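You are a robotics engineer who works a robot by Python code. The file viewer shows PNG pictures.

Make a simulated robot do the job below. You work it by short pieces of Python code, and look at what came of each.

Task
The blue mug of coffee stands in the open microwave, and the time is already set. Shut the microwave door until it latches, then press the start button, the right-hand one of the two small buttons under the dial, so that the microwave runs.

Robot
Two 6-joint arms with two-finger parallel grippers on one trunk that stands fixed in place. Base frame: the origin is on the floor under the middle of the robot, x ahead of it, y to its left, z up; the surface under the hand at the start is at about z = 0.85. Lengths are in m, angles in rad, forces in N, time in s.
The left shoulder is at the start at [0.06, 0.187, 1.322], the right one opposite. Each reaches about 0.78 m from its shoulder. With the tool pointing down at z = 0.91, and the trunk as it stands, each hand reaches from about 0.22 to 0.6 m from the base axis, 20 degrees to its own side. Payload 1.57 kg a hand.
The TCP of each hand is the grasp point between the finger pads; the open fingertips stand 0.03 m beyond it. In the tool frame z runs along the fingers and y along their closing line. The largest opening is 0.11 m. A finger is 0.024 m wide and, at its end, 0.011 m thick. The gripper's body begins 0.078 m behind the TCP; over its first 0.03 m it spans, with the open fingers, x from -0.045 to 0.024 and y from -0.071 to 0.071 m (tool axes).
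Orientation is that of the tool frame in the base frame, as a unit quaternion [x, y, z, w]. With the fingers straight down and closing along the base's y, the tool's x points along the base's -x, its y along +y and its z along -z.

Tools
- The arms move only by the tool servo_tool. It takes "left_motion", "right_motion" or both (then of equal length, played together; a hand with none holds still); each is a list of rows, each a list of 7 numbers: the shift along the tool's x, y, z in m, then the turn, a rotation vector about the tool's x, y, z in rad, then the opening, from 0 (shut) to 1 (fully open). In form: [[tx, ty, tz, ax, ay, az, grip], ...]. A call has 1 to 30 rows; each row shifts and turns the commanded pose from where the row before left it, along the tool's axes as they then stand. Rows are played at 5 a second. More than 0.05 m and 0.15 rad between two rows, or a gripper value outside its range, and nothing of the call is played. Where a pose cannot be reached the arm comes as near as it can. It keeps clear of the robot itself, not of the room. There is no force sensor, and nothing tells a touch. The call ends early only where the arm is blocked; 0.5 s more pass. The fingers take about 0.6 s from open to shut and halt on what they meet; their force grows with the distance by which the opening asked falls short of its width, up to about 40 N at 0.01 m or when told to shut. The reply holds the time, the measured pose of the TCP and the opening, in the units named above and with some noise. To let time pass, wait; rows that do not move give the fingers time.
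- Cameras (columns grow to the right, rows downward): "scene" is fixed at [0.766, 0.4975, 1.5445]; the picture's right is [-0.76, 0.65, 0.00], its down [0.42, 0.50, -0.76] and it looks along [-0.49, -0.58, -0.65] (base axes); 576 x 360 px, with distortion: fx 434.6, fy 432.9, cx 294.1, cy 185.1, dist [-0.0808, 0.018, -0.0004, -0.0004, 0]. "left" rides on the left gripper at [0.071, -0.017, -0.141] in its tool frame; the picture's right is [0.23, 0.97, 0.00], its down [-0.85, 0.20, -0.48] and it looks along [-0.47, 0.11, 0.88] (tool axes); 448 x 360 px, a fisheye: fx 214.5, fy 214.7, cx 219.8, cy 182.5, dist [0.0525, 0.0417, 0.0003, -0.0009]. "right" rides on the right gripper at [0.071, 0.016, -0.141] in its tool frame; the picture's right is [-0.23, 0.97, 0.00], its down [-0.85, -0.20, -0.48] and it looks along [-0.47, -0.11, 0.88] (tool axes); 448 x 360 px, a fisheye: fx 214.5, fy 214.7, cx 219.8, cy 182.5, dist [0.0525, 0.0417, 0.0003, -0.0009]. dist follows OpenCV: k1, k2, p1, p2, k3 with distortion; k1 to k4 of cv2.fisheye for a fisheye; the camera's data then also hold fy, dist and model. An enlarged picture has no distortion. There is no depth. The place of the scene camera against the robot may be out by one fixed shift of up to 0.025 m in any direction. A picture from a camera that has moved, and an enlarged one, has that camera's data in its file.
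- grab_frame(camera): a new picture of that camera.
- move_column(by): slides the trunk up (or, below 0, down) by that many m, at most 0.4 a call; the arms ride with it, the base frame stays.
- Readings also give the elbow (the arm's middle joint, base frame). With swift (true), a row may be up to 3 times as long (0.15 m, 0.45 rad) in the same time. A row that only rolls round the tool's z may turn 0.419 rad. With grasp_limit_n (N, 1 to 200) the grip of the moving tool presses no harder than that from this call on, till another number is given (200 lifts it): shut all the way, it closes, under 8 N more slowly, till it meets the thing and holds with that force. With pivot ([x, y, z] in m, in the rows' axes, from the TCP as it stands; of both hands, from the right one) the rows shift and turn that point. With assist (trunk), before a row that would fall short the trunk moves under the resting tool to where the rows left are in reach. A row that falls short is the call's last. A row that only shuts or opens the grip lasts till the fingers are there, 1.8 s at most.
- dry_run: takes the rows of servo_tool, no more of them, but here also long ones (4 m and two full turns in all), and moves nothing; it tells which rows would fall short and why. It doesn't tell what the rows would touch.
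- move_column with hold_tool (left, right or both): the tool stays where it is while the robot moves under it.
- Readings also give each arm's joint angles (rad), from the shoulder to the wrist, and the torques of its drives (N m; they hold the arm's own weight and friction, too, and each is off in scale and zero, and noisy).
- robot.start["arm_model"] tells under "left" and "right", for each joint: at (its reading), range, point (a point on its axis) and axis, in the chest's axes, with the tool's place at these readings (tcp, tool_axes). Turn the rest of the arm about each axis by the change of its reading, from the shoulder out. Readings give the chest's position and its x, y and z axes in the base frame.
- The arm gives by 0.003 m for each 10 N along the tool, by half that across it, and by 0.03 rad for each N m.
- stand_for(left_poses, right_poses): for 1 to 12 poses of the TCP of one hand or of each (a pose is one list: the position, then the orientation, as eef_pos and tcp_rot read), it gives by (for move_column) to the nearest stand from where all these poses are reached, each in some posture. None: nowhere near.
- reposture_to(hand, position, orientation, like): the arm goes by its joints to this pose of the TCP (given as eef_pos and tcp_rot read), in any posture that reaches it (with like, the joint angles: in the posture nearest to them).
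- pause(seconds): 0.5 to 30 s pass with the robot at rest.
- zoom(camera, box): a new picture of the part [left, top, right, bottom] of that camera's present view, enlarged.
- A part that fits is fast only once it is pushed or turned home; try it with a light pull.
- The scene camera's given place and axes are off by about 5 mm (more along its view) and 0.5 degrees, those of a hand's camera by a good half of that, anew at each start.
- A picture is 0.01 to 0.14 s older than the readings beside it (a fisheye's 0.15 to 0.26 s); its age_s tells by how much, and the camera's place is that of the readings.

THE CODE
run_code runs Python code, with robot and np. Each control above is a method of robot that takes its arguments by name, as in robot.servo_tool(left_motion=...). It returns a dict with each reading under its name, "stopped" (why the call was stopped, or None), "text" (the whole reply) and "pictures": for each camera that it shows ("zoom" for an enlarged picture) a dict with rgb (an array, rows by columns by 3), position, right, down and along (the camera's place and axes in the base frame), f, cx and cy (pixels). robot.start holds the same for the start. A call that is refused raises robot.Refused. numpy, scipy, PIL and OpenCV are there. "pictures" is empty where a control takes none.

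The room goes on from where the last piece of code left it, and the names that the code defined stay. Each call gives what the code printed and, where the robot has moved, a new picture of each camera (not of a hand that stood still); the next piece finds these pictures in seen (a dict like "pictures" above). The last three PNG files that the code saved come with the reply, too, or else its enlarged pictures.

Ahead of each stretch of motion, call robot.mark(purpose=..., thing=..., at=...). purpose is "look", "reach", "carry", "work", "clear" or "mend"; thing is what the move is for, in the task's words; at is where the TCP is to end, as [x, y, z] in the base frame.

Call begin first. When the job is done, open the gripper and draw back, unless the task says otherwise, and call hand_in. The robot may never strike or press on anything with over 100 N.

Request:
begin()

```text
The code runs in /workdir/runs/start0.
time_s: 0.0
left_eef_pos: [0.4463, 0.1465, 1.2413]
left_tcp_rot: [-0.001, 1.0, -0.001, -0.001]
left_opening: 0.11
left_joint angles: [-0.105, 0.421, 0.0, 1.621, 0.0, 1.098, 0.105]
left_joint torques: [1.14, -10.33, -0.2, -5.51, 0.09, -0.04, -0.16]
left_elbow: [0.2049, 0.1692, 1.5678]
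right_eef_pos: [0.4828, -0.2913, 1.1746]
right_tcp_rot: [0.0, 1.0, 0.0, -0.001]
right_opening: 0.1099
right_joint angles: [0.241, 0.665, 0.0, 1.471, 0.0, 1.005, -0.241]
right_joint torques: [0.05, -11.4, -0.18, -3.21, -0.09, -0.05, -0.19]
right_elbow: [0.2571, -0.2372, 1.5278]
trunk travel left (down, up): [-0.85, 0.14]
chest position: [0.0021, -0.0009, 1.3218]
chest axes: [[1.0, 0.0002, -0.0016], [-0.0002, 1.0, 0.0004], [0.0016, -0.0004, 1.0]]
at 0 s; pictures: scene, right, left
```

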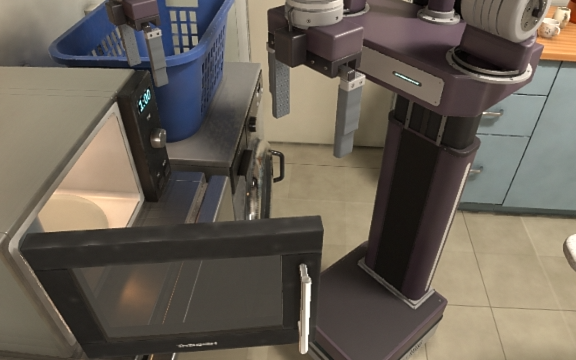

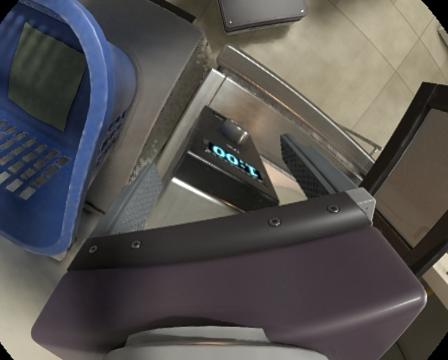

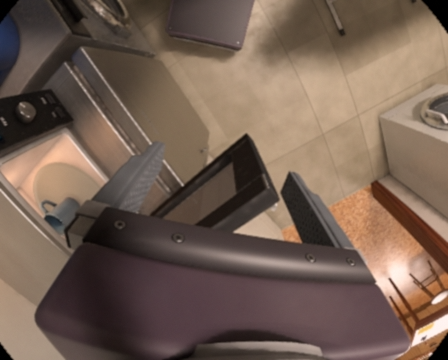

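```python
import pickle, json
from PIL import Image
print(robot.start.keys())
for k,p in robot.start['pictures'].items():
    print(k, {a:(b if a!='rgb' else b.shape) for a,b in p.items()})
print(robot.start['arm_model'])
Z={}
for name,box in dict(a=[0,40,256,220],b=[0,180,360,360],c=[100,60,200,220]).items():
    r=robot.zoom(camera='scene',box=box)
    Z[name]=r['pictures']['zoom']
    print(name,{a:(b if a!='rgb' else b.shape) for a,b in Z[name].items()})
```

```text
dict_keys(['stopped', 'text', 'time_s', 'left_eef_pos', 'left_tcp_rot', 'left_opening', 'left_joint angles', 'left_joint torques', 'left_elbow', 'right_eef_pos', 'right_tcp_rot', 'right_opening', 'right_joint angles', 'right_joint torques', 'right_elbow', 'trunk travel left (down, up)', 'chest position', 'chest axes', 'pictures', 'arm_model'])
scene {'position': array([0.766 , 0.4975, 1.5445]), 'right': array([-0.7612,  0.6485,  0.    ]), 'down': array([ 0.4232,  0.4967, -0.7577]), 'along': array([-0.4914, -0.5768, -0.6526]), 'f': 434.6, 'cx': 294.1, 'cy': 185.1, 'fy': 432.9, 'dist': array([-0.0808,  0.018 , -0.0004, -0.0004,  0.    ]), 'model': 'radial', 'age_s': 0.069, 'rgb': (360, 576, 3)}
right {'position': array([ 0.4134, -0.2749,  1.3158]), 'right': array([2.265e-01, 9.740e-01, 6.000e-04]), 'down': array([ 0.8564, -0.1995,  0.4763]), 'along': array([ 0.464 , -0.1074, -0.8793]), 'f': 214.5, 'cx': 219.8, 'cy': 182.5, 'fy': 214.7, 'dist': array([ 0.0525,  0.0417,  0.0003, -0.0009]), 'model': 'fisheye', 'age_s': 0.249, 'rgb': (360, 448, 3)}
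left {'position': array([0.3746, 0.1304, 1.3809]), 'right': array([-2.278e-01,  9.738e-01, -2.000e-04]), 'down': array([0.8554, 0.2002, 0.4778]), 'along': array([ 0.4652,  0.1086, -0.8785]), 'f': 214.5, 'cx': 219.8, 'cy': 182.5, 'fy': 214.7, 'dist': array([ 0.0525,  0.0417,  0.0003, -0.0009]), 'model': 'fisheye', 'age_s': 0.217, 'rgb': (360, 448, 3)}
{'left': {'at': [-0.10507, 0.4208, 0.0, 1.62193, 0.00017, 1.09816, 0.10524], 'range': [[-2.25147, 2.25147], [-0.31416, 2.70526], [0.0, 0.0], [0.03491, 2.56563], [-2.86234, 2.86234], [-0.95993, 2.00713], [-3.00197, 3.00197]], 'point': [[0.058, 0.1879, -0.0997], [0.0579, 0.1879, 0.0003], [0.0926, 0.1843, 0.0786], [0.2038, 0.1726, 0.2477], [0.2902, 0.1635, 0.2411], [0.4417, 0.1474, 0.1636], [0.4418, 0.1474, 0.0936]], 'axis': [[-0.0016, 0.0004, 1.0], [0.105, 0.9945, -0.0002], [0.0, 0.0, 0.0], [0.105, 0.9945, -0.0002], [-0.8865, 0.0937, 0.4531], [0.1049, 0.9945, -0.0003], [-0.0023, 0.0006, 1.0]], 'slides': [False, False, False, False, False, False, False], 'tcp': [0.4422, 0.1473, -0.0794], 'tool_axes': [[-1.0, -0.0002, -0.0023], [-0.0002, 1.0, -0.0006], [0.0023, -0.0006, -1.0]]}, 'right': {'at': [0.24068, 0.66514, 0.0, 1.47114, 0.00017, 1.00479, -0.24103], 'range': [[-2.25147, 2.25147], [-0.31416, 2.70526], [0.0, 0.0], [0.03491, 2.56563], [-2.86234, 2.86234], [-0.95993, 2.00713], [-3.00197, 3.00197]], 'point': [[0.058, -0.1869, -0.0995], [0.0579, -0.1868, 0.0005], [0.1091, -0.1994, 0.068], [0.2543, -0.235, 0.205], [0.3377, -0.2555, 0.1902], [0.4779, -0.2899, 0.0989], [0.4781, -0.29, 0.0289]], 'axis': [[0.0016, -0.0004, -1.0], [0.2384, 0.9712, 0.0], [0.0, 0.0, 0.0], [0.2384, 0.9712, 0.0], [0.8208, -0.2015, -0.5344], [0.2385, 0.9711, 0.0001], [0.0022, -0.0005, -1.0]], 'slides': [False, False, False, False, False, False, False], 'tcp':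 [0.4785, -0.2901, -0.1441], 'tool_axes': [[-1.0, -0.0003, -0.0022], [-0.0003, 1.0, -0.0005], [0.0022, -0.0005, -1.0]]}}
a {'position': array([0.766 , 0.4975, 1.5445]), 'right': array([-0.7612,  0.6485,  0.    ]), 'down': array([ 0.4232,  0.4967, -0.7577]), 'along': array([-0.4914, -0.5768, -0.6526]), 'f': 827.0, 'cx': 600.3, 'cy': 289.1, 'age_s': 0.069, 'rgb': (358, 576, 3)}
b {'position': array([0.766 , 0.4975, 1.5445]), 'right': array([-0.7612,  0.6485,  0.    ]), 'down': array([ 0.4232,  0.4967, -0.7577]), 'along': array([-0.4914, -0.5768, -0.6526]), 'f': 667.0, 'cx': 473.1, 'cy': 57.0, 'age_s': 0.069, 'rgb': (358, 576, 3)}
c {'position': array([0.766 , 0.4975, 1.5445]), 'right': array([-0.7612,  0.6485,  0.    ]), 'down': array([ 0.4232,  0.4967, -0.7577]), 'along': array([-0.4914, -0.5768, -0.6526]), 'f': 949.8, 'cx': 607.9, 'cy': 280.3, 'age_s': 0.069, 'rgb': (358, 576, 3)}
at 0 s; pictures: 002_zoom.png, 003_zoom.png, 004_zoom.png
```

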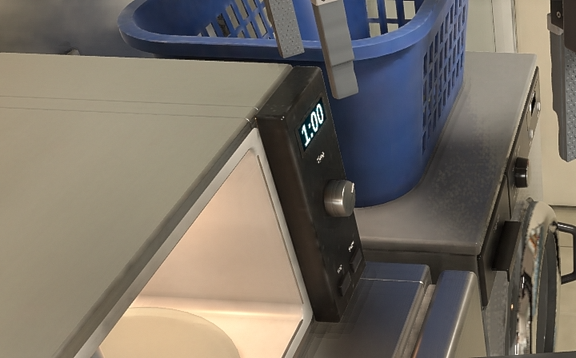

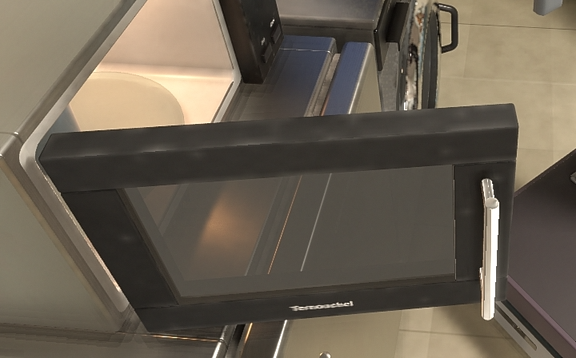

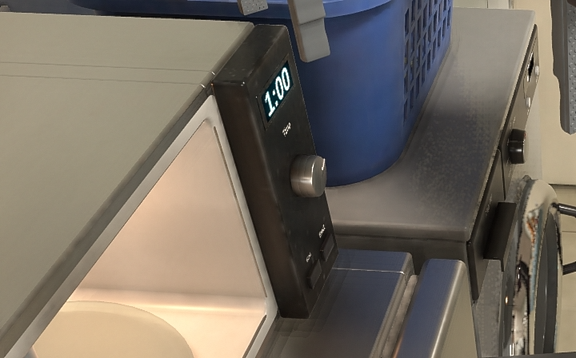

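```python
for name,(cam,box) in dict(l1=('left',[0,60,150,260]),l2=('left',[130,110,330,260]),r1=('right',[160,80,310,230])).items():
    r=robot.zoom(camera=cam,box=box)
    Z[name]=r['pictures']['zoom']
    print(name,{a:(b if a!='rgb' else b.shape) for a,b in Z[name].items()})
```

```text
l1 {'position': array([0.3746, 0.1304, 1.3809]), 'right': array([-2.278e-01,  9.738e-01, -2.000e-04]), 'down': array([0.8554, 0.2002, 0.4778]), 'along': array([ 0.4652,  0.1086, -0.8785]), 'f': 326.1, 'cx': 531.0, 'cy': 281.0, 'age_s': 0.217, 'rgb': (448, 448, 3)}
l2 {'position': array([0.3746, 0.1304, 1.3809]), 'right': array([-2.278e-01,  9.738e-01, -2.000e-04]), 'down': array([0.8554, 0.2002, 0.4778]), 'along': array([ 0.4652,  0.1086, -0.8785]), 'f': 434.4, 'cx': 198.2, 'cy': 217.7, 'age_s': 0.217, 'rgb': (448, 448, 3)}
r1 {'position': array([ 0.4134, -0.2749,  1.3158]), 'right': array([2.265e-01, 9.740e-01, 6.000e-04]), 'down': array([ 0.8564, -0.1995,  0.4763]), 'along': array([ 0.464 , -0.1074, -0.8793]), 'f': 577.6, 'cx': 175.3, 'cy': 310.4, 'age_s': 0.249, 'rgb': (448, 448, 3)}
at 0 s; pictures: 005_zoom.png, 006_zoom.png, 007_zoom.png
```

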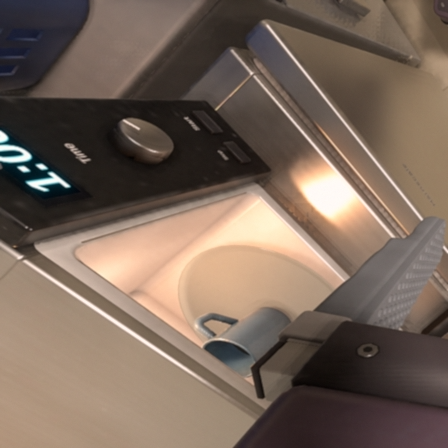

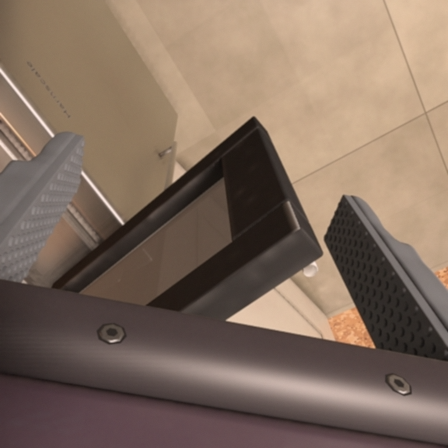

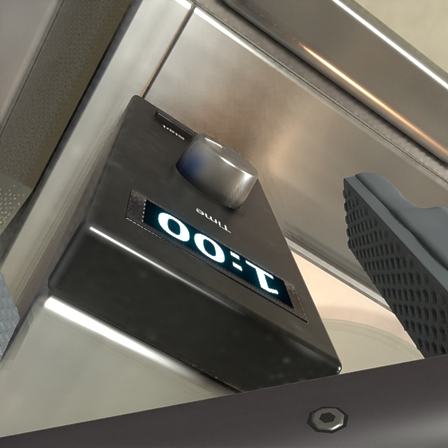

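```python
for name,(cam,box) in dict(l3=('left',[0,80,80,160]),s1=('scene',[120,130,200,210]),s2=('scene',[100,55,180,135])).items():
    r=robot.zoom(camera=cam,box=box)
    Z[name]=r['pictures']['zoom']
    print(name,{a:(b if a!='rgb' else b.shape) for a,b in Z[name].items()})
    im=Image.fromarray(Z[name]['rgb']); 
    a=(np.asarray(im)/255.)**0.6*255
    Image.fromarray(a.astype(np.uint8)).resize((im.width*2,im.height*2),Image.LANCZOS).save(name+'.png')
```

```text
l3 {'position': array([0.3746, 0.1304, 1.3809]), 'right': array([-2.278e-01,  9.738e-01, -2.000e-04]), 'down': array([0.8554, 0.2002, 0.4778]), 'along': array([ 0.4652,  0.1086, -0.8785]), 'f': 588.5, 'cx': 882.0, 'cy': 464.1, 'age_s': 0.217, 'rgb': (448, 448, 3)}
s1 {'position': array([0.766 , 0.4975, 1.5445]), 'right': array([-0.7612,  0.6485,  0.    ]), 'down': array([ 0.4232,  0.4967, -0.7577]), 'along': array([-0.4914, -0.5768, -0.6526]), 'f': 1913.0, 'cx': 884.3, 'cy': 246.8, 'age_s': 0.069, 'rgb': (358, 576, 3)}
s2 {'position': array([0.766 , 0.4975, 1.5445]), 'right': array([-0.7612,  0.6485,  0.    ]), 'down': array([ 0.4232,  0.4967, -0.7577]), 'along': array([-0.4914, -0.5768, -0.6526]), 'f': 1876.6, 'cx': 964.2, 'cy': 576.7, 'age_s': 0.069, 'rgb': (358, 576, 3)}
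at 0 s; pictures: l3.png, s1.png, s2.png
```

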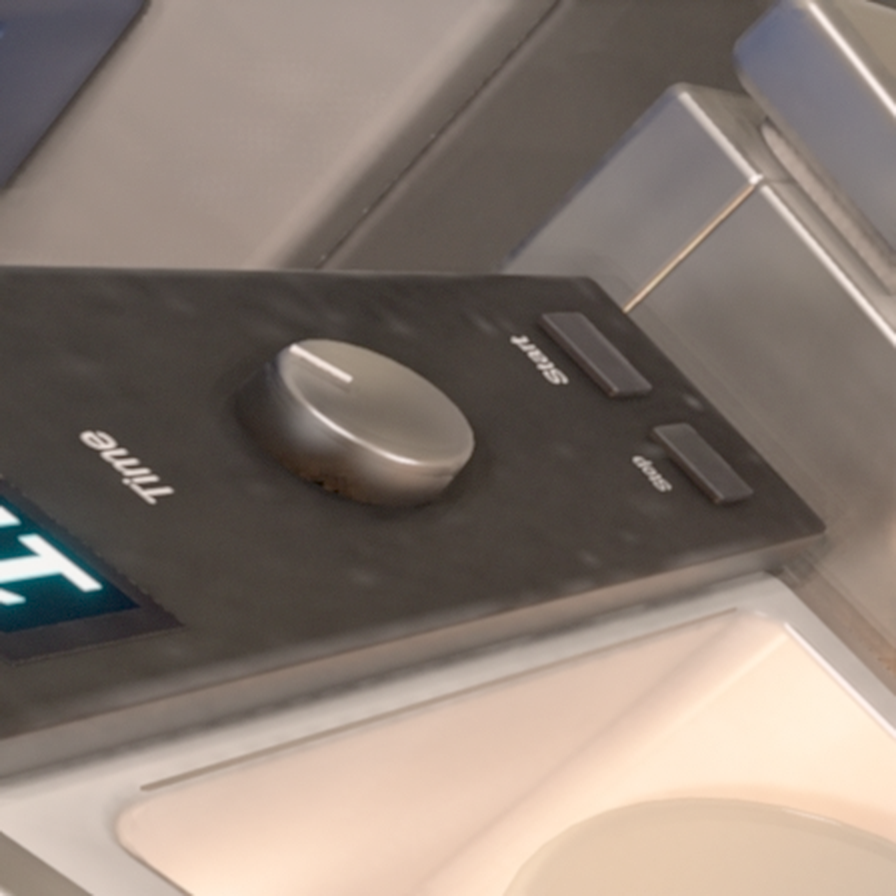

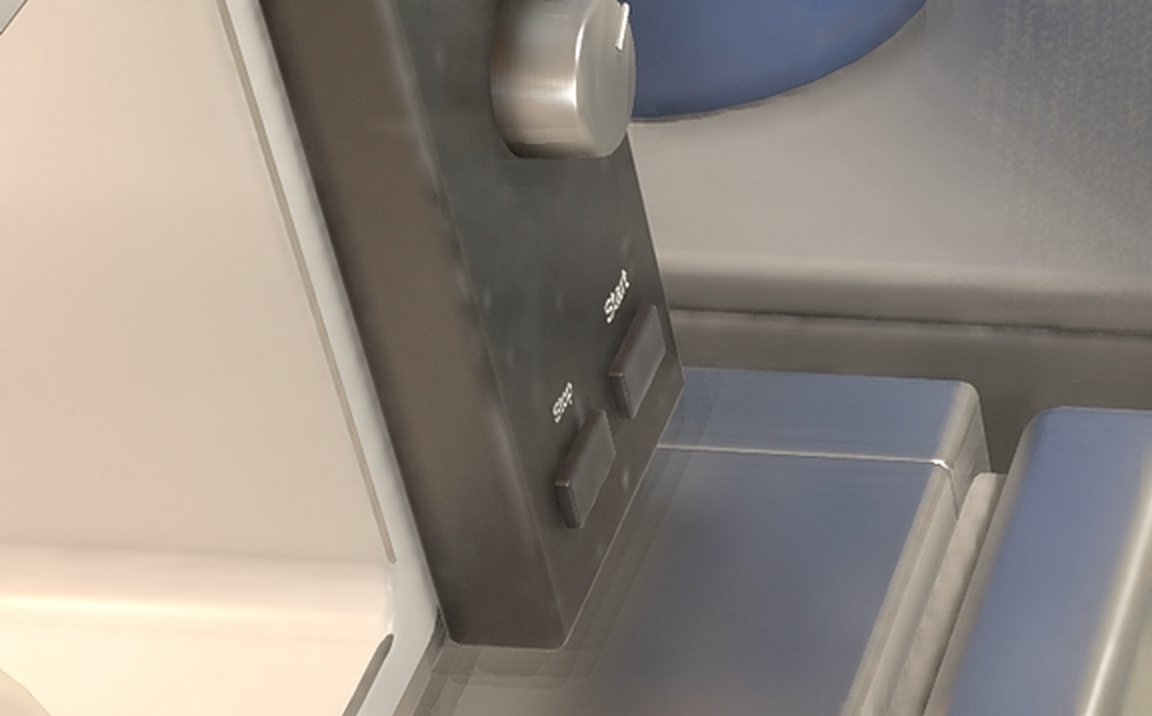

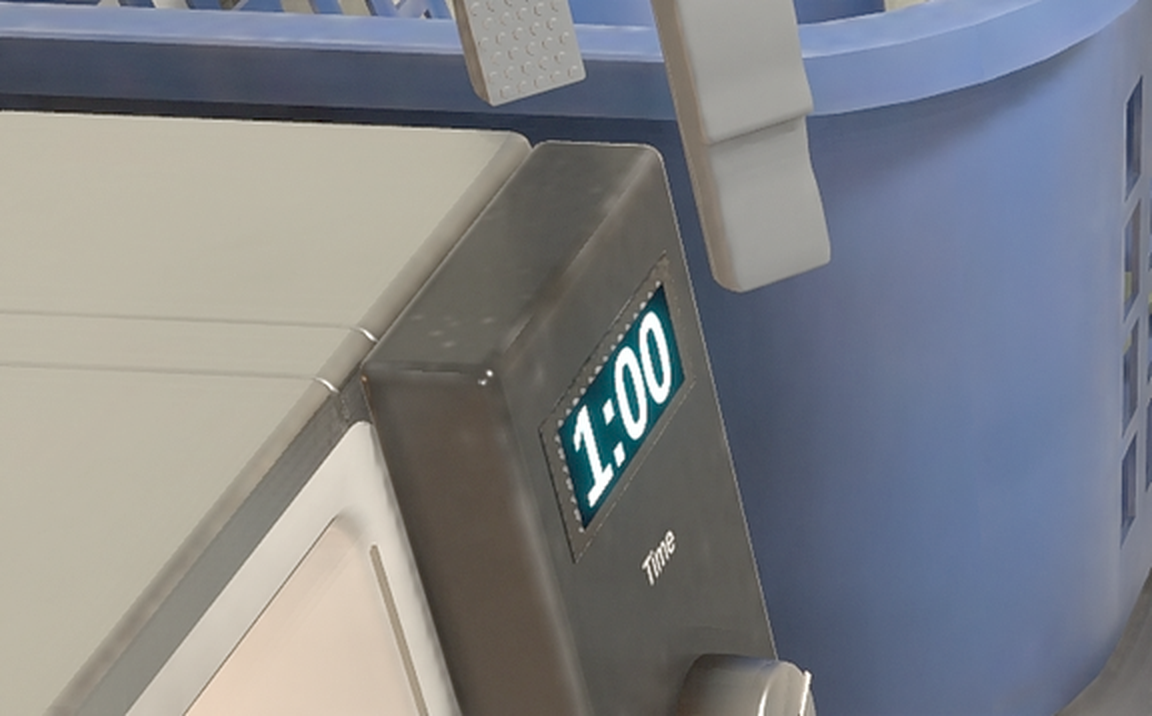

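```python
def zz(name,cam,box,g=0.6):
    r=robot.zoom(camera=cam,box=box)
    Z[name]=r['pictures']['zoom']
    print(name,{a:(b if a!='rgb' else b.shape) for a,b in Z[name].items() if a in('f','cx','cy','rgb')})
    im=Image.fromarray(Z[name]['rgb']); 
    a=(np.asarray(im)/255.)**g*255
    Image.fromarray(a.astype(np.uint8)).resize((im.width*2,im.height*2),Image.LANCZOS).save(name+'.png')
zz('r2','right',[180,95,290,205]); zz('l4','left',[205,125,295,215]); zz('s3','scene',[220,200,380,360])
```

```text
r2 {'f': 814.4, 'cx': 159.9, 'cy': 359.1, 'rgb': (448, 448, 3)}
l4 {'f': 1016.8, 'cx': 71.3, 'cy': 287.7, 'rgb': (448, 448, 3)}
s3 {'f': 951.8, 'cx': 274.5, 'cy': -32.9, 'rgb': (358, 576, 3)}
at 0 s; pictures: r2.png, l4.png, s3.png
```

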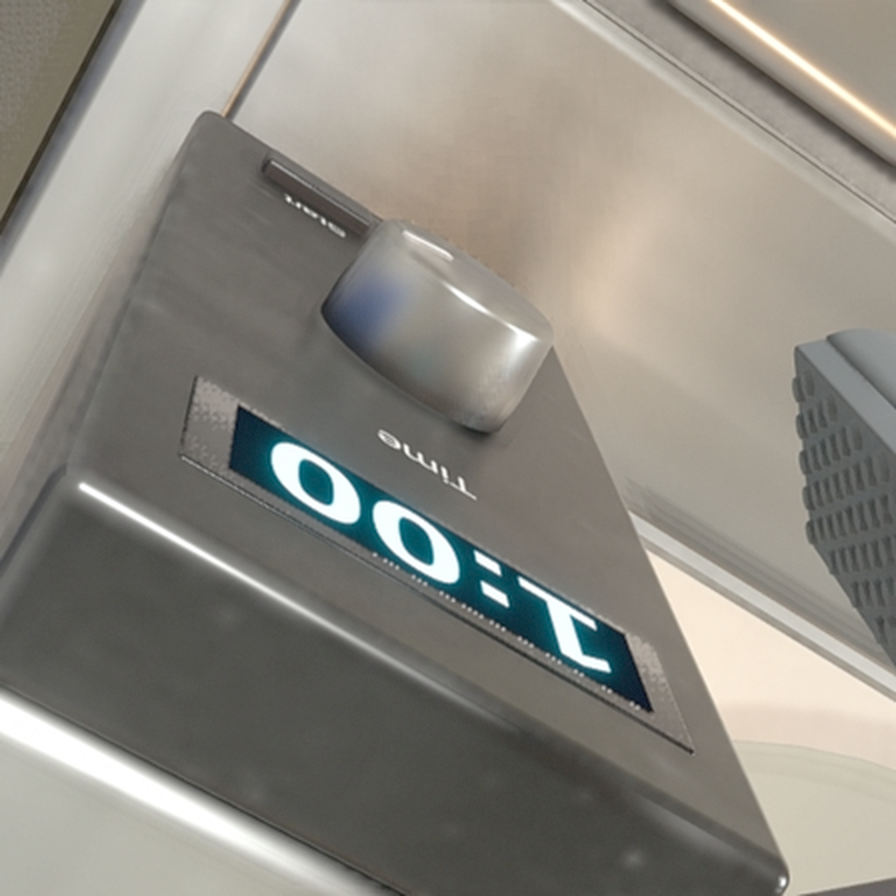

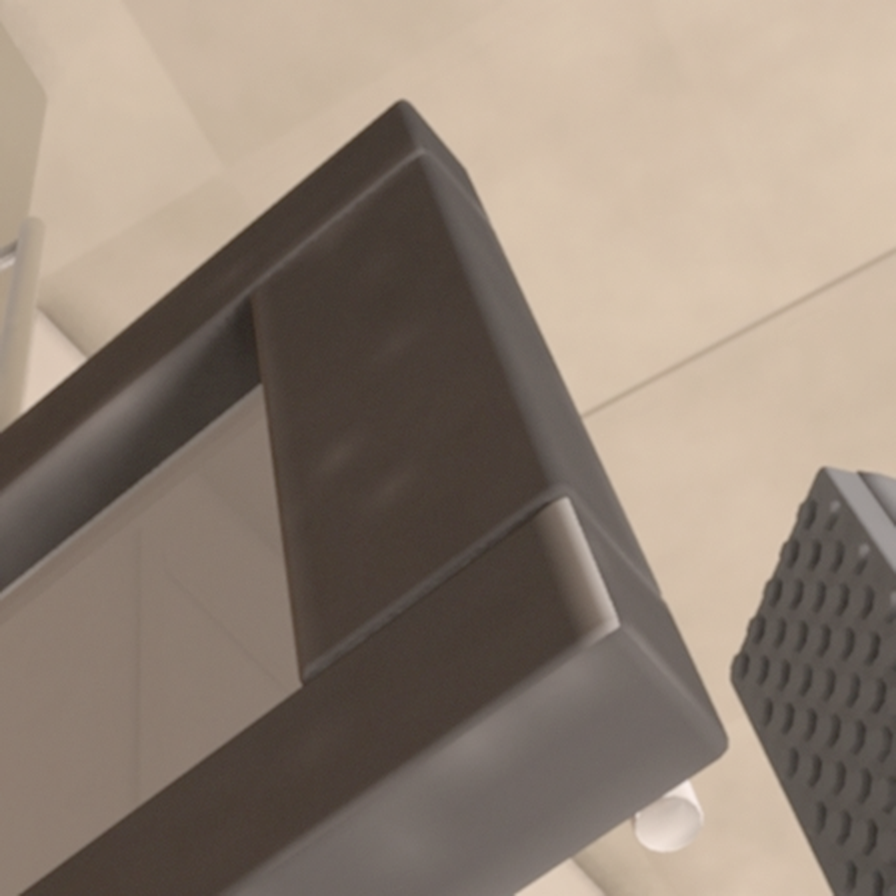

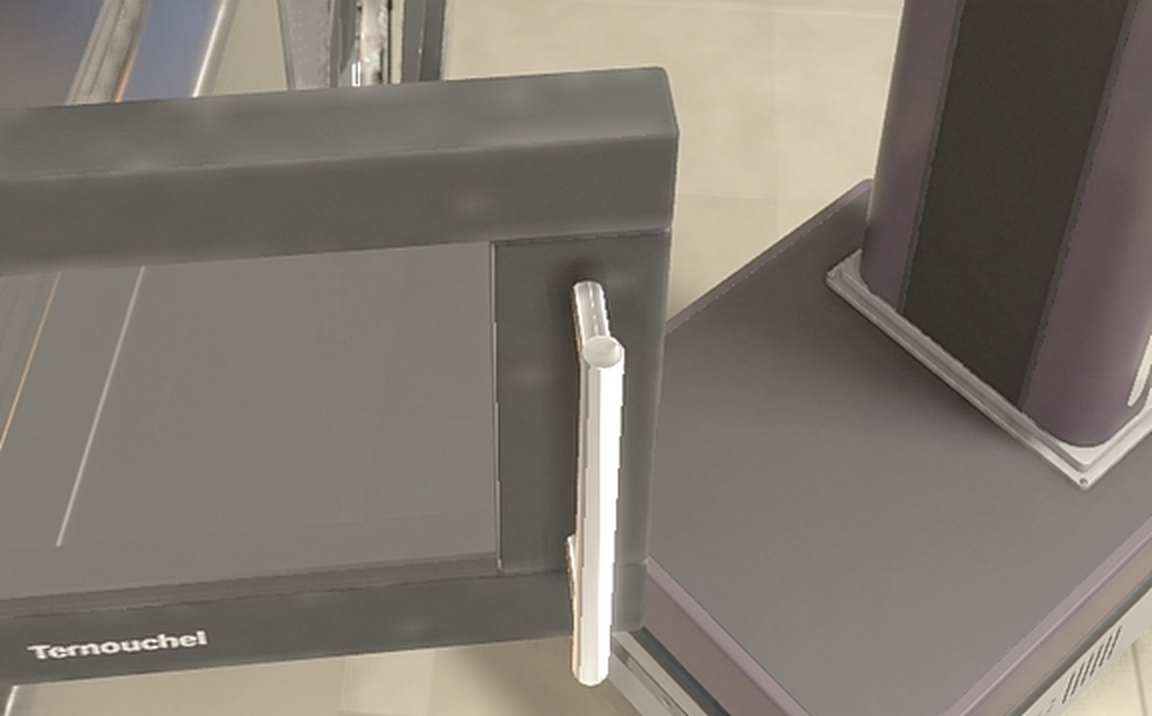

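```python
from scipy.spatial.transform import Rotation as Rot
from scipy.optimize import least_squares
import cv2
def ray(p,u,v,s=1):
    u=(u+0.5)/s-0.5; v=(v+0.5)/s-0.5
    x=(u-p['cx'])/p['f']; y=(v-p['cy'])/p.get('fy',p['f'])
    if p.get('model')=='fisheye':
        x,y=cv2.fisheye.undistortPoints(np.array([[[x,y]]],float),np.eye(3),np.array(p['dist']))[0,0]
    elif p.get('model')=='radial':
        x,y=cv2.undistortPoints(np.array([[[x,y]]],float),np.eye(3),np.array(p['dist']))[0,0]
    d=x*p['right']+y*p['down']+p['along']
    return np.array(p['position']),d/np.linalg.norm(d)
def tri(rs):
    A=sum(np.eye(3)-np.outer(d,d) for o,d in rs); b=sum((np.eye(3)-np.outer(d,d))@o for o,d in rs)
    X=np.linalg.solve(A,b)
    return X,[np.linalg.norm(np.cross(X-o,d)) for o,d in rs]
obs=dict(
 startlabel=[('l3',540,360),('s1',617,295),('r2',315,215)],
 stoplabel=[('l3',652,474),('s1',563,402)],
 b_tr=[('l3',553,314),('s1',655,306),('r2',272,158)],
 b_br=[('l3',580,313),('s1',667,346)],
 b_bl=[('l3',651,390),('s1',632,417)],
 b_tl=[('l3',620,394),('s1',622,375)],
 mark_in=[('l3',350,379),('s1',619,47),('r2',450,257)],
 time=[('l3',127,467),('s2',659,558),('r2',427,464)],
 d_tr=[('s2',664,284),('r2',229,468)],
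 d_br=[('s2',685,380),('r2',238,405)],
 d_bl=[('s2',585,529),('r2',625,632),('l3',138,607)],
 d_tl=[('s2',558,428),('r2',653,712)],
 p_br=[('l3',588,278),('s1',685,380),('r2',210,111)],
 p_bl=[('l3',826,530),('s1',562,648)],
 p_tl=[('s2',490,375),('r2',785,880)],
 p_tr=[('s2',660,150),('r2',72,478)],
 door_ti=[('l4',620,626),('s3',664,68)],
 door_to=[('l4',727,745),('s3',678,133)],
 handle_top=[('l4',668,825),('s3',602,352)],
)
for k,o in obs.items():
    X,e=tri([ray(Z[n],u,v,2) for n,u,v in o])
    print(k,X.round(4),np.round(e,4))
    oo=[x for x in o if x[0][0]!='s']
    if len(oo)>1:
        X,e=tri([ray(Z[n],u,v,2) for n,u,v in oo]); print('    hands',X.round(4),np.round(e,4))
```

```text
startlabel [ 0.4885 -0.2884  0.9319] [0.0111 0.0078 0.0048]
    hands [ 0.4944 -0.294   0.9105] [0.0026 0.0026]
stoplabel [ 0.5201 -0.2376  0.9496] [0.0059 0.0059]
b_tr [ 0.4762 -0.2958  0.9166] [0.0122 0.0087 0.005 ]
    hands [ 0.4818 -0.3022  0.8921] [0.0024 0.0024]
b_br [ 0.478  -0.2731  0.9235] [0.0064 0.0064]
b_bl [ 0.4985 -0.254   0.9231] [0.0059 0.0059]
b_tl [ 0.4987 -0.2533  0.9371] [0.006 0.006]
mark_in [ 0.4835 -0.2625  1.0195] [0.0106 0.0082 0.0046]
    hands [ 0.4893 -0.2665  1.0022] [0.0019 0.0019]
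time [ 0.5039 -0.274   1.0673] [0.0103 0.0081 0.0042]
    hands [ 0.5107 -0.2783  1.0516] [0.0017 0.0017]
d_tr [ 0.4755 -0.3002  1.1273] [0.0012 0.0012]
d_br [ 0.4758 -0.3004  1.1021] [0.001 0.001]
d_bl [ 0.5271 -0.2497  1.0952] [0.0084 0.0044 0.0104]
    hands [ 0.535  -0.2526  1.081 ] [0.0018 0.0018]
d_tl [ 0.5221 -0.2549  1.1262] [0.0003 0.0003]
p_br [ 0.4677 -0.311   0.8793] [0.011  0.0074 0.0049]
    hands [ 0.4726 -0.3177  0.8561] [0.003 0.003]
p_bl [ 0.5434 -0.2166  0.8979] [0.0049 0.0049]
p_tl [ 0.5364 -0.2446  1.1487] [0.0001 0.0001]
p_tr [ 0.4643 -0.3131  1.1527] [0.0013 0.0013]
door_ti [0.4867 0.2198 1.1556] [0.0007 0.0007]
door_to [0.5009 0.2403 1.1547] [0.001 0.001]
handle_top [0.5434 0.258  1.1095] [0.0005 0.0005]
at 0 s; pictures: none, as the robot has not moved
```

```python
zz('s4','scene',[255,85,375,165],0.8); zz('s5','scene',[0,200,100,360],0.6); zz('s6','scene',[140,140,300,240],0.7)
```

```text
s4 {'f': 1921.2, 'cx': 194.5, 'cy': 447.4, 'rgb': (358, 576, 3)}
s5 {'f': 921.3, 'cx': 668.8, 'cy': -32.4, 'rgb': (358, 576, 3)}
s6 {'f': 1534.6, 'cx': 552.7, 'cy': 161.4, 'rgb': (358, 576, 3)}
at 0 s; pictures: s4.png, s5.png, s6.png
```

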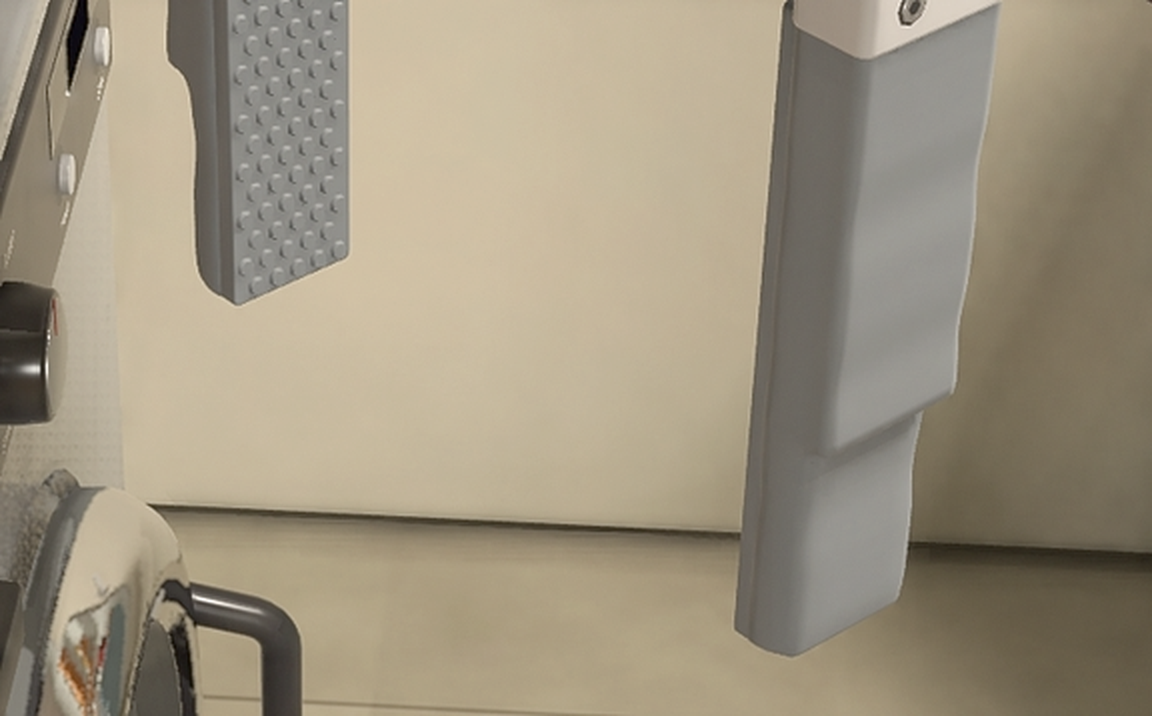

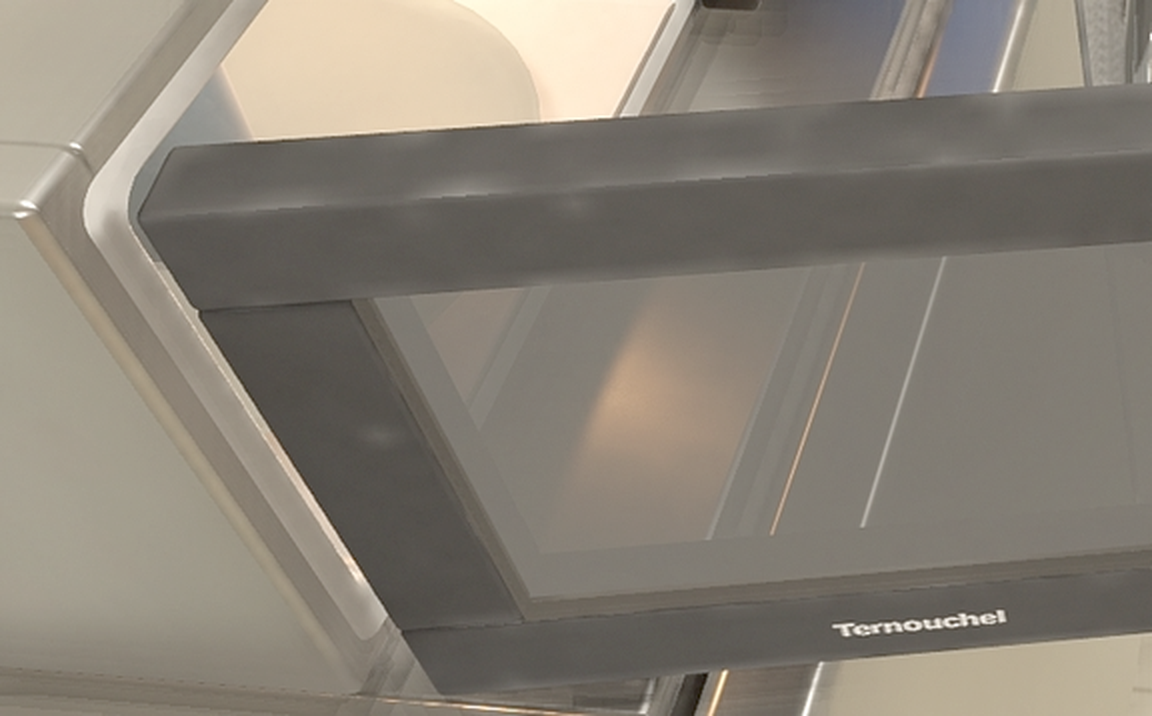

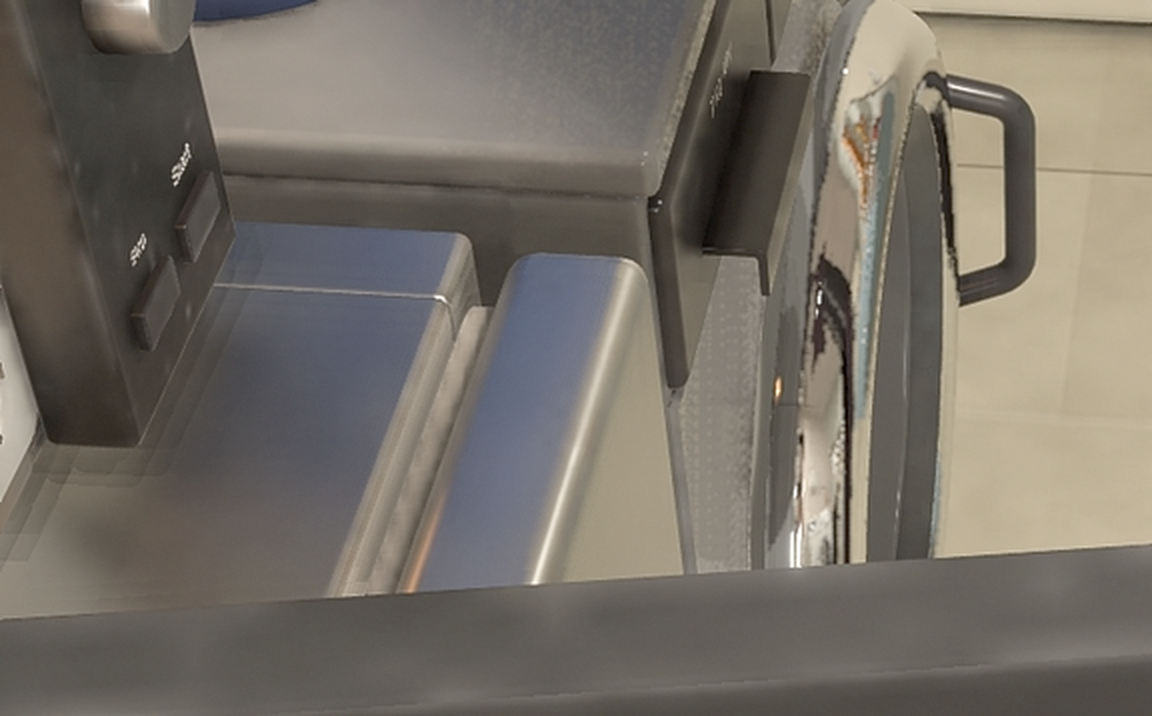

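```python
S=robot.start
def tool(h,p,S=S): return np.array(S[h+'_eef_pos'])+Rot.from_quat(S[h+'_tcp_rot']).apply(p)
known=[('s4',238,305,tool('left',[-.0115,-.055,.03])),('s4',349,258,tool('left',[.0115,-.055,.03])),('s4',736,630,tool('left',[-.0115,.055,.03])),
 ('s2',492,105,tool('right',[-.0115,-.055,.03])),('s2',585,78,tool('right',[.0115,-.055,.03])),('s2',714,280,tool('right',[-.0115,.055,.03])),
 ('l4',824,467,tool('left',[.0115,.055,.03])),('l4',733,678,tool('left',[-.0115,.055,.03])),
 ('r2',795,347,tool('right',[.0115,.055,.03])),('r2',808,535,tool('right',[-.0115,.055,.03]))]
obs['seam']=[('l3',758,180),('s1',943,464)]
names=list(obs)
X0=np.array([tri([ray(Z[n],u,v,2) for n,u,v in obs[k]])[0] for k in names])
ci={'s':0,'l':1,'r':2}
def cray(n,u,v,c,s=2):
    o,d=ray(Z[n],u,v,s); cc=c[ci[n[0]]]
    return o+cc[:3],Rot.from_rotvec(cc[3:]).apply(d)
def res(x):
    c=x[:18].reshape(3,6); X=x[18:].reshape(-1,3); r=[]
    r+=list(c[0,:3]/0.014)+list(c[0,3:]/0.007)+list(c[1,:3]/0.003)+list(c[1,3:]/0.005)+list(c[2,:3]/0.003)+list(c[2,3:]/0.005)
    for k,P in zip(names,X):
        for n,u,v in obs[k]:
            o,d=cray(n,u,v,c); r+=list(np.cross(P-o,d)/0.0008)
    for n,u,v,P in known:
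        o,d=cray(n,u,v,c); r+=list(np.cross(P-o,d)/0.0012)
    g=lambda k:X[names.index(k)]
    r+=[(g('d_tr')[2]-g('d_tl')[2])/.001,(g('d_br')[2]-g('d_bl')[2])/.001,(g('p_br')[2]-g('p_bl')[2])/.0015,(g('startlabel')[2]-g('stoplabel')[2])/.001,(g('door_ti')[2]-g('p_tl')[2])/.003]
    r+=list((g('p_br')-g('p_tr'))[:2]/.002)+list((g('p_bl')-g('p_tl'))[:2]/.002)
    return np.array(r)
sol=least_squares(res,np.r_[np.zeros(18),X0.ravel()])
C=sol.x[:18].reshape(3,6); F=dict(zip(names,sol.x[18:].reshape(-1,3)))
print(C.round(4),sol.cost)
for k in names: print(k,F[k].round(4),np.round(tri([cray(n,u,v,C) for n,u,v in obs[k]])[1],4))
for n,u,v,P in known:
    o,d=cray(n,u,v,C); print(n,np.linalg.norm(np.cross(P-o,d)).round(4))
def onz(n,u,v,z,s=2):
    o,d=cray(n,u,v,C,s); return o+d*(z-o[2])/d[2]
zt=F['door_to'][2]
print('hinge end inner',onz('s5',172,149,zt),'outer',onz('s5',138,218,zt),'body corner',onz('s5',22,212,zt), 'body front at panel',onz('s2',365,365,zt),onz('s2',530,143,zt))
```

```text
[[ 0.0108  0.0001 -0.0088  0.0048  0.0023 -0.0021]
 [-0.0027 -0.006  -0.0014 -0.0062  0.004   0.0017]
 [-0.0002  0.0011 -0.0011 -0.0013 -0.003  -0.0008]] 12.407195168640044
startlabel [ 0.4905 -0.2932  0.922 ] [0.0001 0.0003 0.0002]
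stoplabel [ 0.522  -0.2624  0.922 ] [0. 0.]
b_tr [ 0.478  -0.3008  0.9063] [0.0013 0.0013 0.0001]
b_br [ 0.4777 -0.3013  0.8932] [0.0002 0.0002]
b_bl [ 0.4992 -0.2806  0.8935] [0.0001 0.0001]
b_tl [ 0.4994 -0.2797  0.9083] [0. 0.]
mark_in [ 0.4855 -0.2663  1.0112] [0.0003 0.0001 0.0002]
time [ 0.5064 -0.2776  1.0594] [0.0001 0.0001 0.0001]
d_tr [ 0.4813 -0.3016  1.1129] [0.0004 0.0004]
d_br [ 0.4813 -0.3017  1.0875] [0. 0.]
d_bl [ 0.5299 -0.2528  1.0878] [0.0001 0.0003 0.0003]
d_tl [ 0.5298 -0.2531  1.1133] [0.0001 0.0001]
p_br [ 0.4693 -0.3164  0.8683] [0.0005 0.0003 0.0003]
p_bl [ 0.546  -0.2406  0.8681] [0.0007 0.0007]
p_tl [ 0.545  -0.2416  1.1371] [0.0001 0.0001]
p_tr [ 0.4697 -0.3161  1.1375] [0.0006 0.0006]
door_ti [0.4904 0.2177 1.1387] [0. 0.]
door_to [0.5052 0.239  1.1385] [0.0002 0.0002]
handle_top [0.5485 0.2568 1.0924] [0. 0.]
seam [ 0.4228 -0.2643  0.846 ] [0.0003 0.0003]
s4 0.0005
s4 0.0008
s4 0.0002
s2 0.0007
s2 0.0004
s2 0.0003
l4 0.0006
l4 0.0006
r2 0.0005
r2 0.001
hinge end inner [0.79582732 0.00369799 1.13850592] outer [0.81045696 0.02528883 1.13850592] body corner [0.83448011 0.00205081 1.13850592] body front at panel [ 0.56410856 -0.25996024  1.13850592] [ 0.4916972  -0.33608188  1.13850592]
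at 0 s; pictures: none, as the robot has not moved
```

```python
H=np.array([0.8103,0.0248,0]); 
U=F['p_tl']-F['p_tr']; U[2]=0; U/=np.linalg.norm(U); N=np.array([-U[1],U[0],0]); print('U',U,'ang',np.degrees(np.arctan2(U[1],U[0])))
d=F['door_to']-H; th0=np.arctan2(d[1],d[0]); d=F['p_tl']-H; th1=np.arctan2(d[1],d[0])+2*np.pi; print(np.degrees([th0,th1]))
no=np.array([np.sin(th0),-np.cos(th0),0])
def onplane(n,u,v,P,nn,s=2):
    o,d=cray(n,u,v,C,s); return o+d*((P-o)@nn)/(d@nn)
print('rail lower edge',onplane('s3',494,241,H,no),'door bottom',onplane('s3',642,628,H,no))
AM=S['arm_model']; CH=np.array(S['chest position'])
def fk(h,q):
    m=AM[h]; R=np.eye(3); t=np.zeros(3); pts=[]
    for i in range(7):
        a=np.array(m['axis'][i]); p=np.array(m['point'][i]); pts.append(R@p+t+CH)
        if not a.any(): continue
        Ri=Rot.from_rotvec(a/np.linalg.norm(a)*(q[i]-m['at'][i])).as_matrix()
        t=t+R@(p-Ri@p); R=R@Ri
    return R@np.array(m['tcp'])+t+CH, Rot.from_matrix(R@np.array(m['tool_axes']).T), pts
def ik(h,p,R,q0):
    idx=[0,1,3,4,5,6]; rg=np.array(AM[h]['range'])[idx]
    def f(x):
        q=np.zeros(7); q[idx]=x; pp,RR,_=fk(h,q); return np.r_[pp-p,0.3*(RR*R.inv()).as_rotvec()]
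    s=least_squares(f,np.clip(np.array(q0)[idx],rg[:,0]+1e-4,rg[:,1]-1e-4),bounds=(rg[:,0],rg[:,1])); q=np.zeros(7); q[idx]=s.x
    return q,np.linalg.norm(s.fun)
R0=Rot.from_quat([0,1,0,0])
def ori(yaw,tilt,az):
    a=np.radians(az)
    return Rot.from_rotvec(np.radians(tilt)*np.array([np.sin(a),-np.cos(a),0]))*Rot.from_euler('z',yaw,degrees=True)*R0
def rows_of(p,R,poses,grips):
    rows=[]
    for (p2,R2),g in zip(poses,grips):
        rows.append([*map(float,R.inv().apply(p2-p)),*map(float,(R.inv()*R2).as_rotvec()),float(g)]); p,R=p2,R2
    return rows
corn=np.array([[a,b,0.03] for a in(-.0115,.0115) for b in(-.0105,.0105)])
def doorpose(th,gap,r=0.275,z=1.119):
    s=np.clip((th-th0)/(th1-th0),0,1)
    R=ori(-25-20*s,35+17*s,-63+18*s)
    er=np.array([np.cos(th),np.sin(th),0]); n=np.array([np.sin(th),-np.cos(th),0])
    c=R.apply(corn); tip=R.apply([0,0,.03]); lead=(tip@n)-(c@n).min()
    zc=z-0.007*s
    return H+r*er+n*(gap+lead)+[0,0,zc]-tip,R
from scipy.spatial.transform import Slerp
from scipy.interpolate import CubicSpline
def resample(P,n,ease=True):
    P=np.array(P); L=np.r_[0,np.cumsum(np.linalg.norm(np.diff(P,axis=0),axis=1))]
    t=np.arange(1,n+1)/n
    if ease: t=0.5*t+0.5*(3*t**2-2*t**3)
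    return np.array([np.interp(t*L[-1],L,P[:,i]) for i in range(3)]).T,t
def bez(Ps,m=200):
    from math import comb
    t=np.linspace(0,1,m)[:,None]; n=len(Ps)-1
    return sum(comb(n,i)*t**i*(1-t)**(n-i)*np.array(P) for i,P in enumerate(Ps))
pL=np.array(S['left_eef_pos']); RL=Rot.from_quat(S['left_tcp_rot'])
pA,RA=doorpose(th0,0.018)
tip0=pL+RL.apply([0,0,.03]); tipA=pA+RA.apply([0,0,.03])
P,t=resample(bez([tip0,tip0+[0.08,0.04,0.0],tipA+0.025*no+[0,0,0.115],tipA+0.02*no+[0,0,0.04],tipA]),11)
sl=Slerp([0,1],Rot.concatenate([RL,RA]))
posesA=[(p-sl(min(1,x/0.95)).apply([0,0,.03]),sl(min(1,x/0.95))) for p,x in zip(P,t)]
rowsA=rows_of(pL,RL,posesA,[0]*11)
tt=np.arange(1,25)/24; ss=0.25*tt+0.75*(3*tt**2-2*tt**3)
tha=th0-0.018/0.275
posesB=[]
for s in ss:
    th=tha+(th1-tha)*s
    posesB.append(doorpose(max(th,th0),max(0,(th0-th)*0.275)))
rowsB=rows_of(pA,RA,posesB,[0]*24)
q=S['left_joint angles']
for (p,R),row in zip(posesA+posesB,rowsA+rowsB):
    q,e=ik('left',p,R,q); tp=p+R.apply([0,0,.03])
    print(tp.round(3),'gap0 %.3f'%((tp-H)@no),q.round(2),'%.4f'%e,'%.3f %.3f'%(np.linalg.norm(row[:3]),np.linalg.norm(row[3:6])))
print(robot.dry_run(left_motion=rowsA+rows_of(pA,RA,posesB[1::2],[0]*12))['text'])
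```

```text
U [0.71124888 0.70294028 0.        ] ang 44.66338165096117
[144.93165245 225.11857916]
rail lower edge [0.5484589  0.20860899 1.0969982 ] door bottom [0.50521576 0.2389651  0.86638306]
[0.459 0.153 1.211] gap0 -0.097 [-0.07  0.45  0.    1.58  0.03  1.09  0.03] 0.0000 0.014 0.045
[0.476 0.161 1.212] gap0 -0.081 [-0.02  0.48  0.    1.54  0.08  1.08 -0.08] 0.0000 0.019 0.061
[0.496 0.171 1.213] gap0 -0.061 [ 0.04  0.52  0.    1.47  0.14  1.08 -0.2 ] 0.0000 0.023 0.073
[0.52  0.182 1.213] gap0 -0.038 [ 0.1   0.58  0.    1.38  0.21  1.09 -0.34] 0.0000 0.025 0.082
[0.544 0.194 1.212] gap0 -0.015 [ 0.16  0.65  0.    1.27  0.29  1.12 -0.47] 0.0000 0.027 0.088
[0.569 0.205 1.207] gap0 0.009 [ 0.21  0.75  0.    1.13  0.37  1.16 -0.6 ] 0.0000 0.028 0.089
[0.591 0.214 1.194] gap0 0.029 [ 0.26  0.87  0.    1.    0.45  1.19 -0.71] 0.0000 0.028 0.088
[0.604 0.218 1.173] gap0 0.040 [ 0.29  0.96  0.    0.93  0.53  1.19 -0.83] 0.0000 0.026 0.082
[0.608 0.216 1.15 ] gap0 0.040 [ 0.32  1.01  0.    0.95  0.61  1.15 -0.96] 0.0000 0.024 0.073
[0.606 0.212 1.132] gap0 0.036 [ 0.33  1.04  0.    1.    0.68  1.11 -1.08] 0.0000 0.020 0.061
[0.603 0.208 1.119] gap0 0.031 [ 0.33  1.04  0.    1.05  0.7   1.07 -1.12] 0.0000 0.014 0.006
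[0.599 0.203 1.119] gap0 0.025 [ 0.32  1.02  0.    1.09  0.71  1.05 -1.13] 0.0000 0.006 0.000
[0.595 0.196 1.119] gap0 0.016 [ 0.31  0.99  0.    1.15  0.72  1.02 -1.14] 0.0000 0.009 0.000
[0.588 0.187 1.119] gap0 0.005 [ 0.3   0.95  0.    1.24  0.75  0.98 -1.19] 0.0000 0.012 0.011
[0.58  0.175 1.119] gap0 -0.009 [ 0.28  0.91  0.    1.34  0.8   0.93 -1.25] 0.0000 0.014 0.019
[0.571 0.161 1.118] gap0 -0.026 [ 0.26  0.87  0.    1.44  0.86  0.87 -1.32] 0.0000 0.016 0.022
[0.563 0.145 1.118] gap0 -0.044 [ 0.24  0.83  0.    1.54  0.93  0.82 -1.4 ] 0.0000 0.018 0.025
[0.555 0.127 1.118] gap0 -0.063 [ 0.21  0.8   0.    1.63  1.01  0.77 -1.48] 0.0000 0.019 0.027
[0.548 0.109 1.117] gap0 -0.082 [ 0.17  0.77  0.    1.71  1.1   0.72 -1.57] 0.0000 0.020 0.029
[0.543 0.088 1.117] gap0 -0.102 [ 0.13  0.74  0.    1.78  1.2   0.68 -1.67] 0.0000 0.021 0.031
[0.538 0.067 1.116] gap0 -0.122 [ 0.08  0.73  0.    1.83  1.32  0.64 -1.77] 0.0000 0.022 0.032
[0.536 0.045 1.116] gap0 -0.141 [ 0.02  0.72  0.    1.88  1.44  0.6  -1.87] 0.0000 0.022 0.033
[0.535 0.022 1.116] gap0 -0.161 [-0.04  0.72  0.    1.91  1.57  0.57 -1.98] 0.0000 0.023 0.034
[ 5.360e-01 -1.000e-03  1.115e+00] gap0 -0.179 [-0.1   0.72  0.    1.92  1.69  0.55 -2.07] 0.0000 0.023 0.034
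[ 0.539 -0.024  1.115] gap0 -0.196 [-0.16  0.73  0.    1.91  1.81  0.52 -2.16] 0.0000 0.023 0.034
[ 0.544 -0.046  1.114] gap0 -0.211 [-0.22  0.75  0.    1.89  1.91  0.5  -2.23] 0.0000 0.022 0.033
[ 0.551 -0.067  1.114] gap0 -0.224 [-0.27  0.78  0.    1.85  2.    0.48 -2.29] 0.0000 0.022 0.033
[ 0.559 -0.086  1.114] gap0 -0.236 [-0.32  0.81  0.    1.8   2.07  0.45 -2.34] 0.0000 0.021 0.031
[ 0.567 -0.104  1.113] gap0 -0.245 [-0.36  0.84  0.    1.75  2.12  0.43 -2.38] 0.0000 0.020 0.029
[ 0.576 -0.12   1.113] gap0 -0.253 [-0.39  0.87  0.    1.69  2.16  0.4  -2.4 ] 0.0000 0.018 0.027
[ 0.585 -0.134  1.113] gap0 -0.259 [-0.41  0.9   0.    1.63  2.18  0.38 -2.41] 0.0000 0.016 0.024
[ 0.594 -0.145  1.112] gap0 -0.263 [-0.43  0.93  0.    1.57  2.19  0.35 -2.42] 0.0000 0.014 0.021
[ 0.601 -0.154  1.112] gap0 -0.266 [-0.45  0.96  0.    1.51  2.19  0.33 -2.41] 0.0000 0.012 0.018
[ 0.607 -0.161  1.112] gap0 -0.269 [-0.46  0.98  0.    1.47  2.18  0.32 -2.4 ] 0.0000 0.009 0.014
[ 0.611 -0.165  1.112] gap0 -0.270 [-0.46  1.    0.    1.44  2.17  0.31 -2.39] 0.0000 0.006 0.009
every row is in reach
at 0 s; pictures: scene
```

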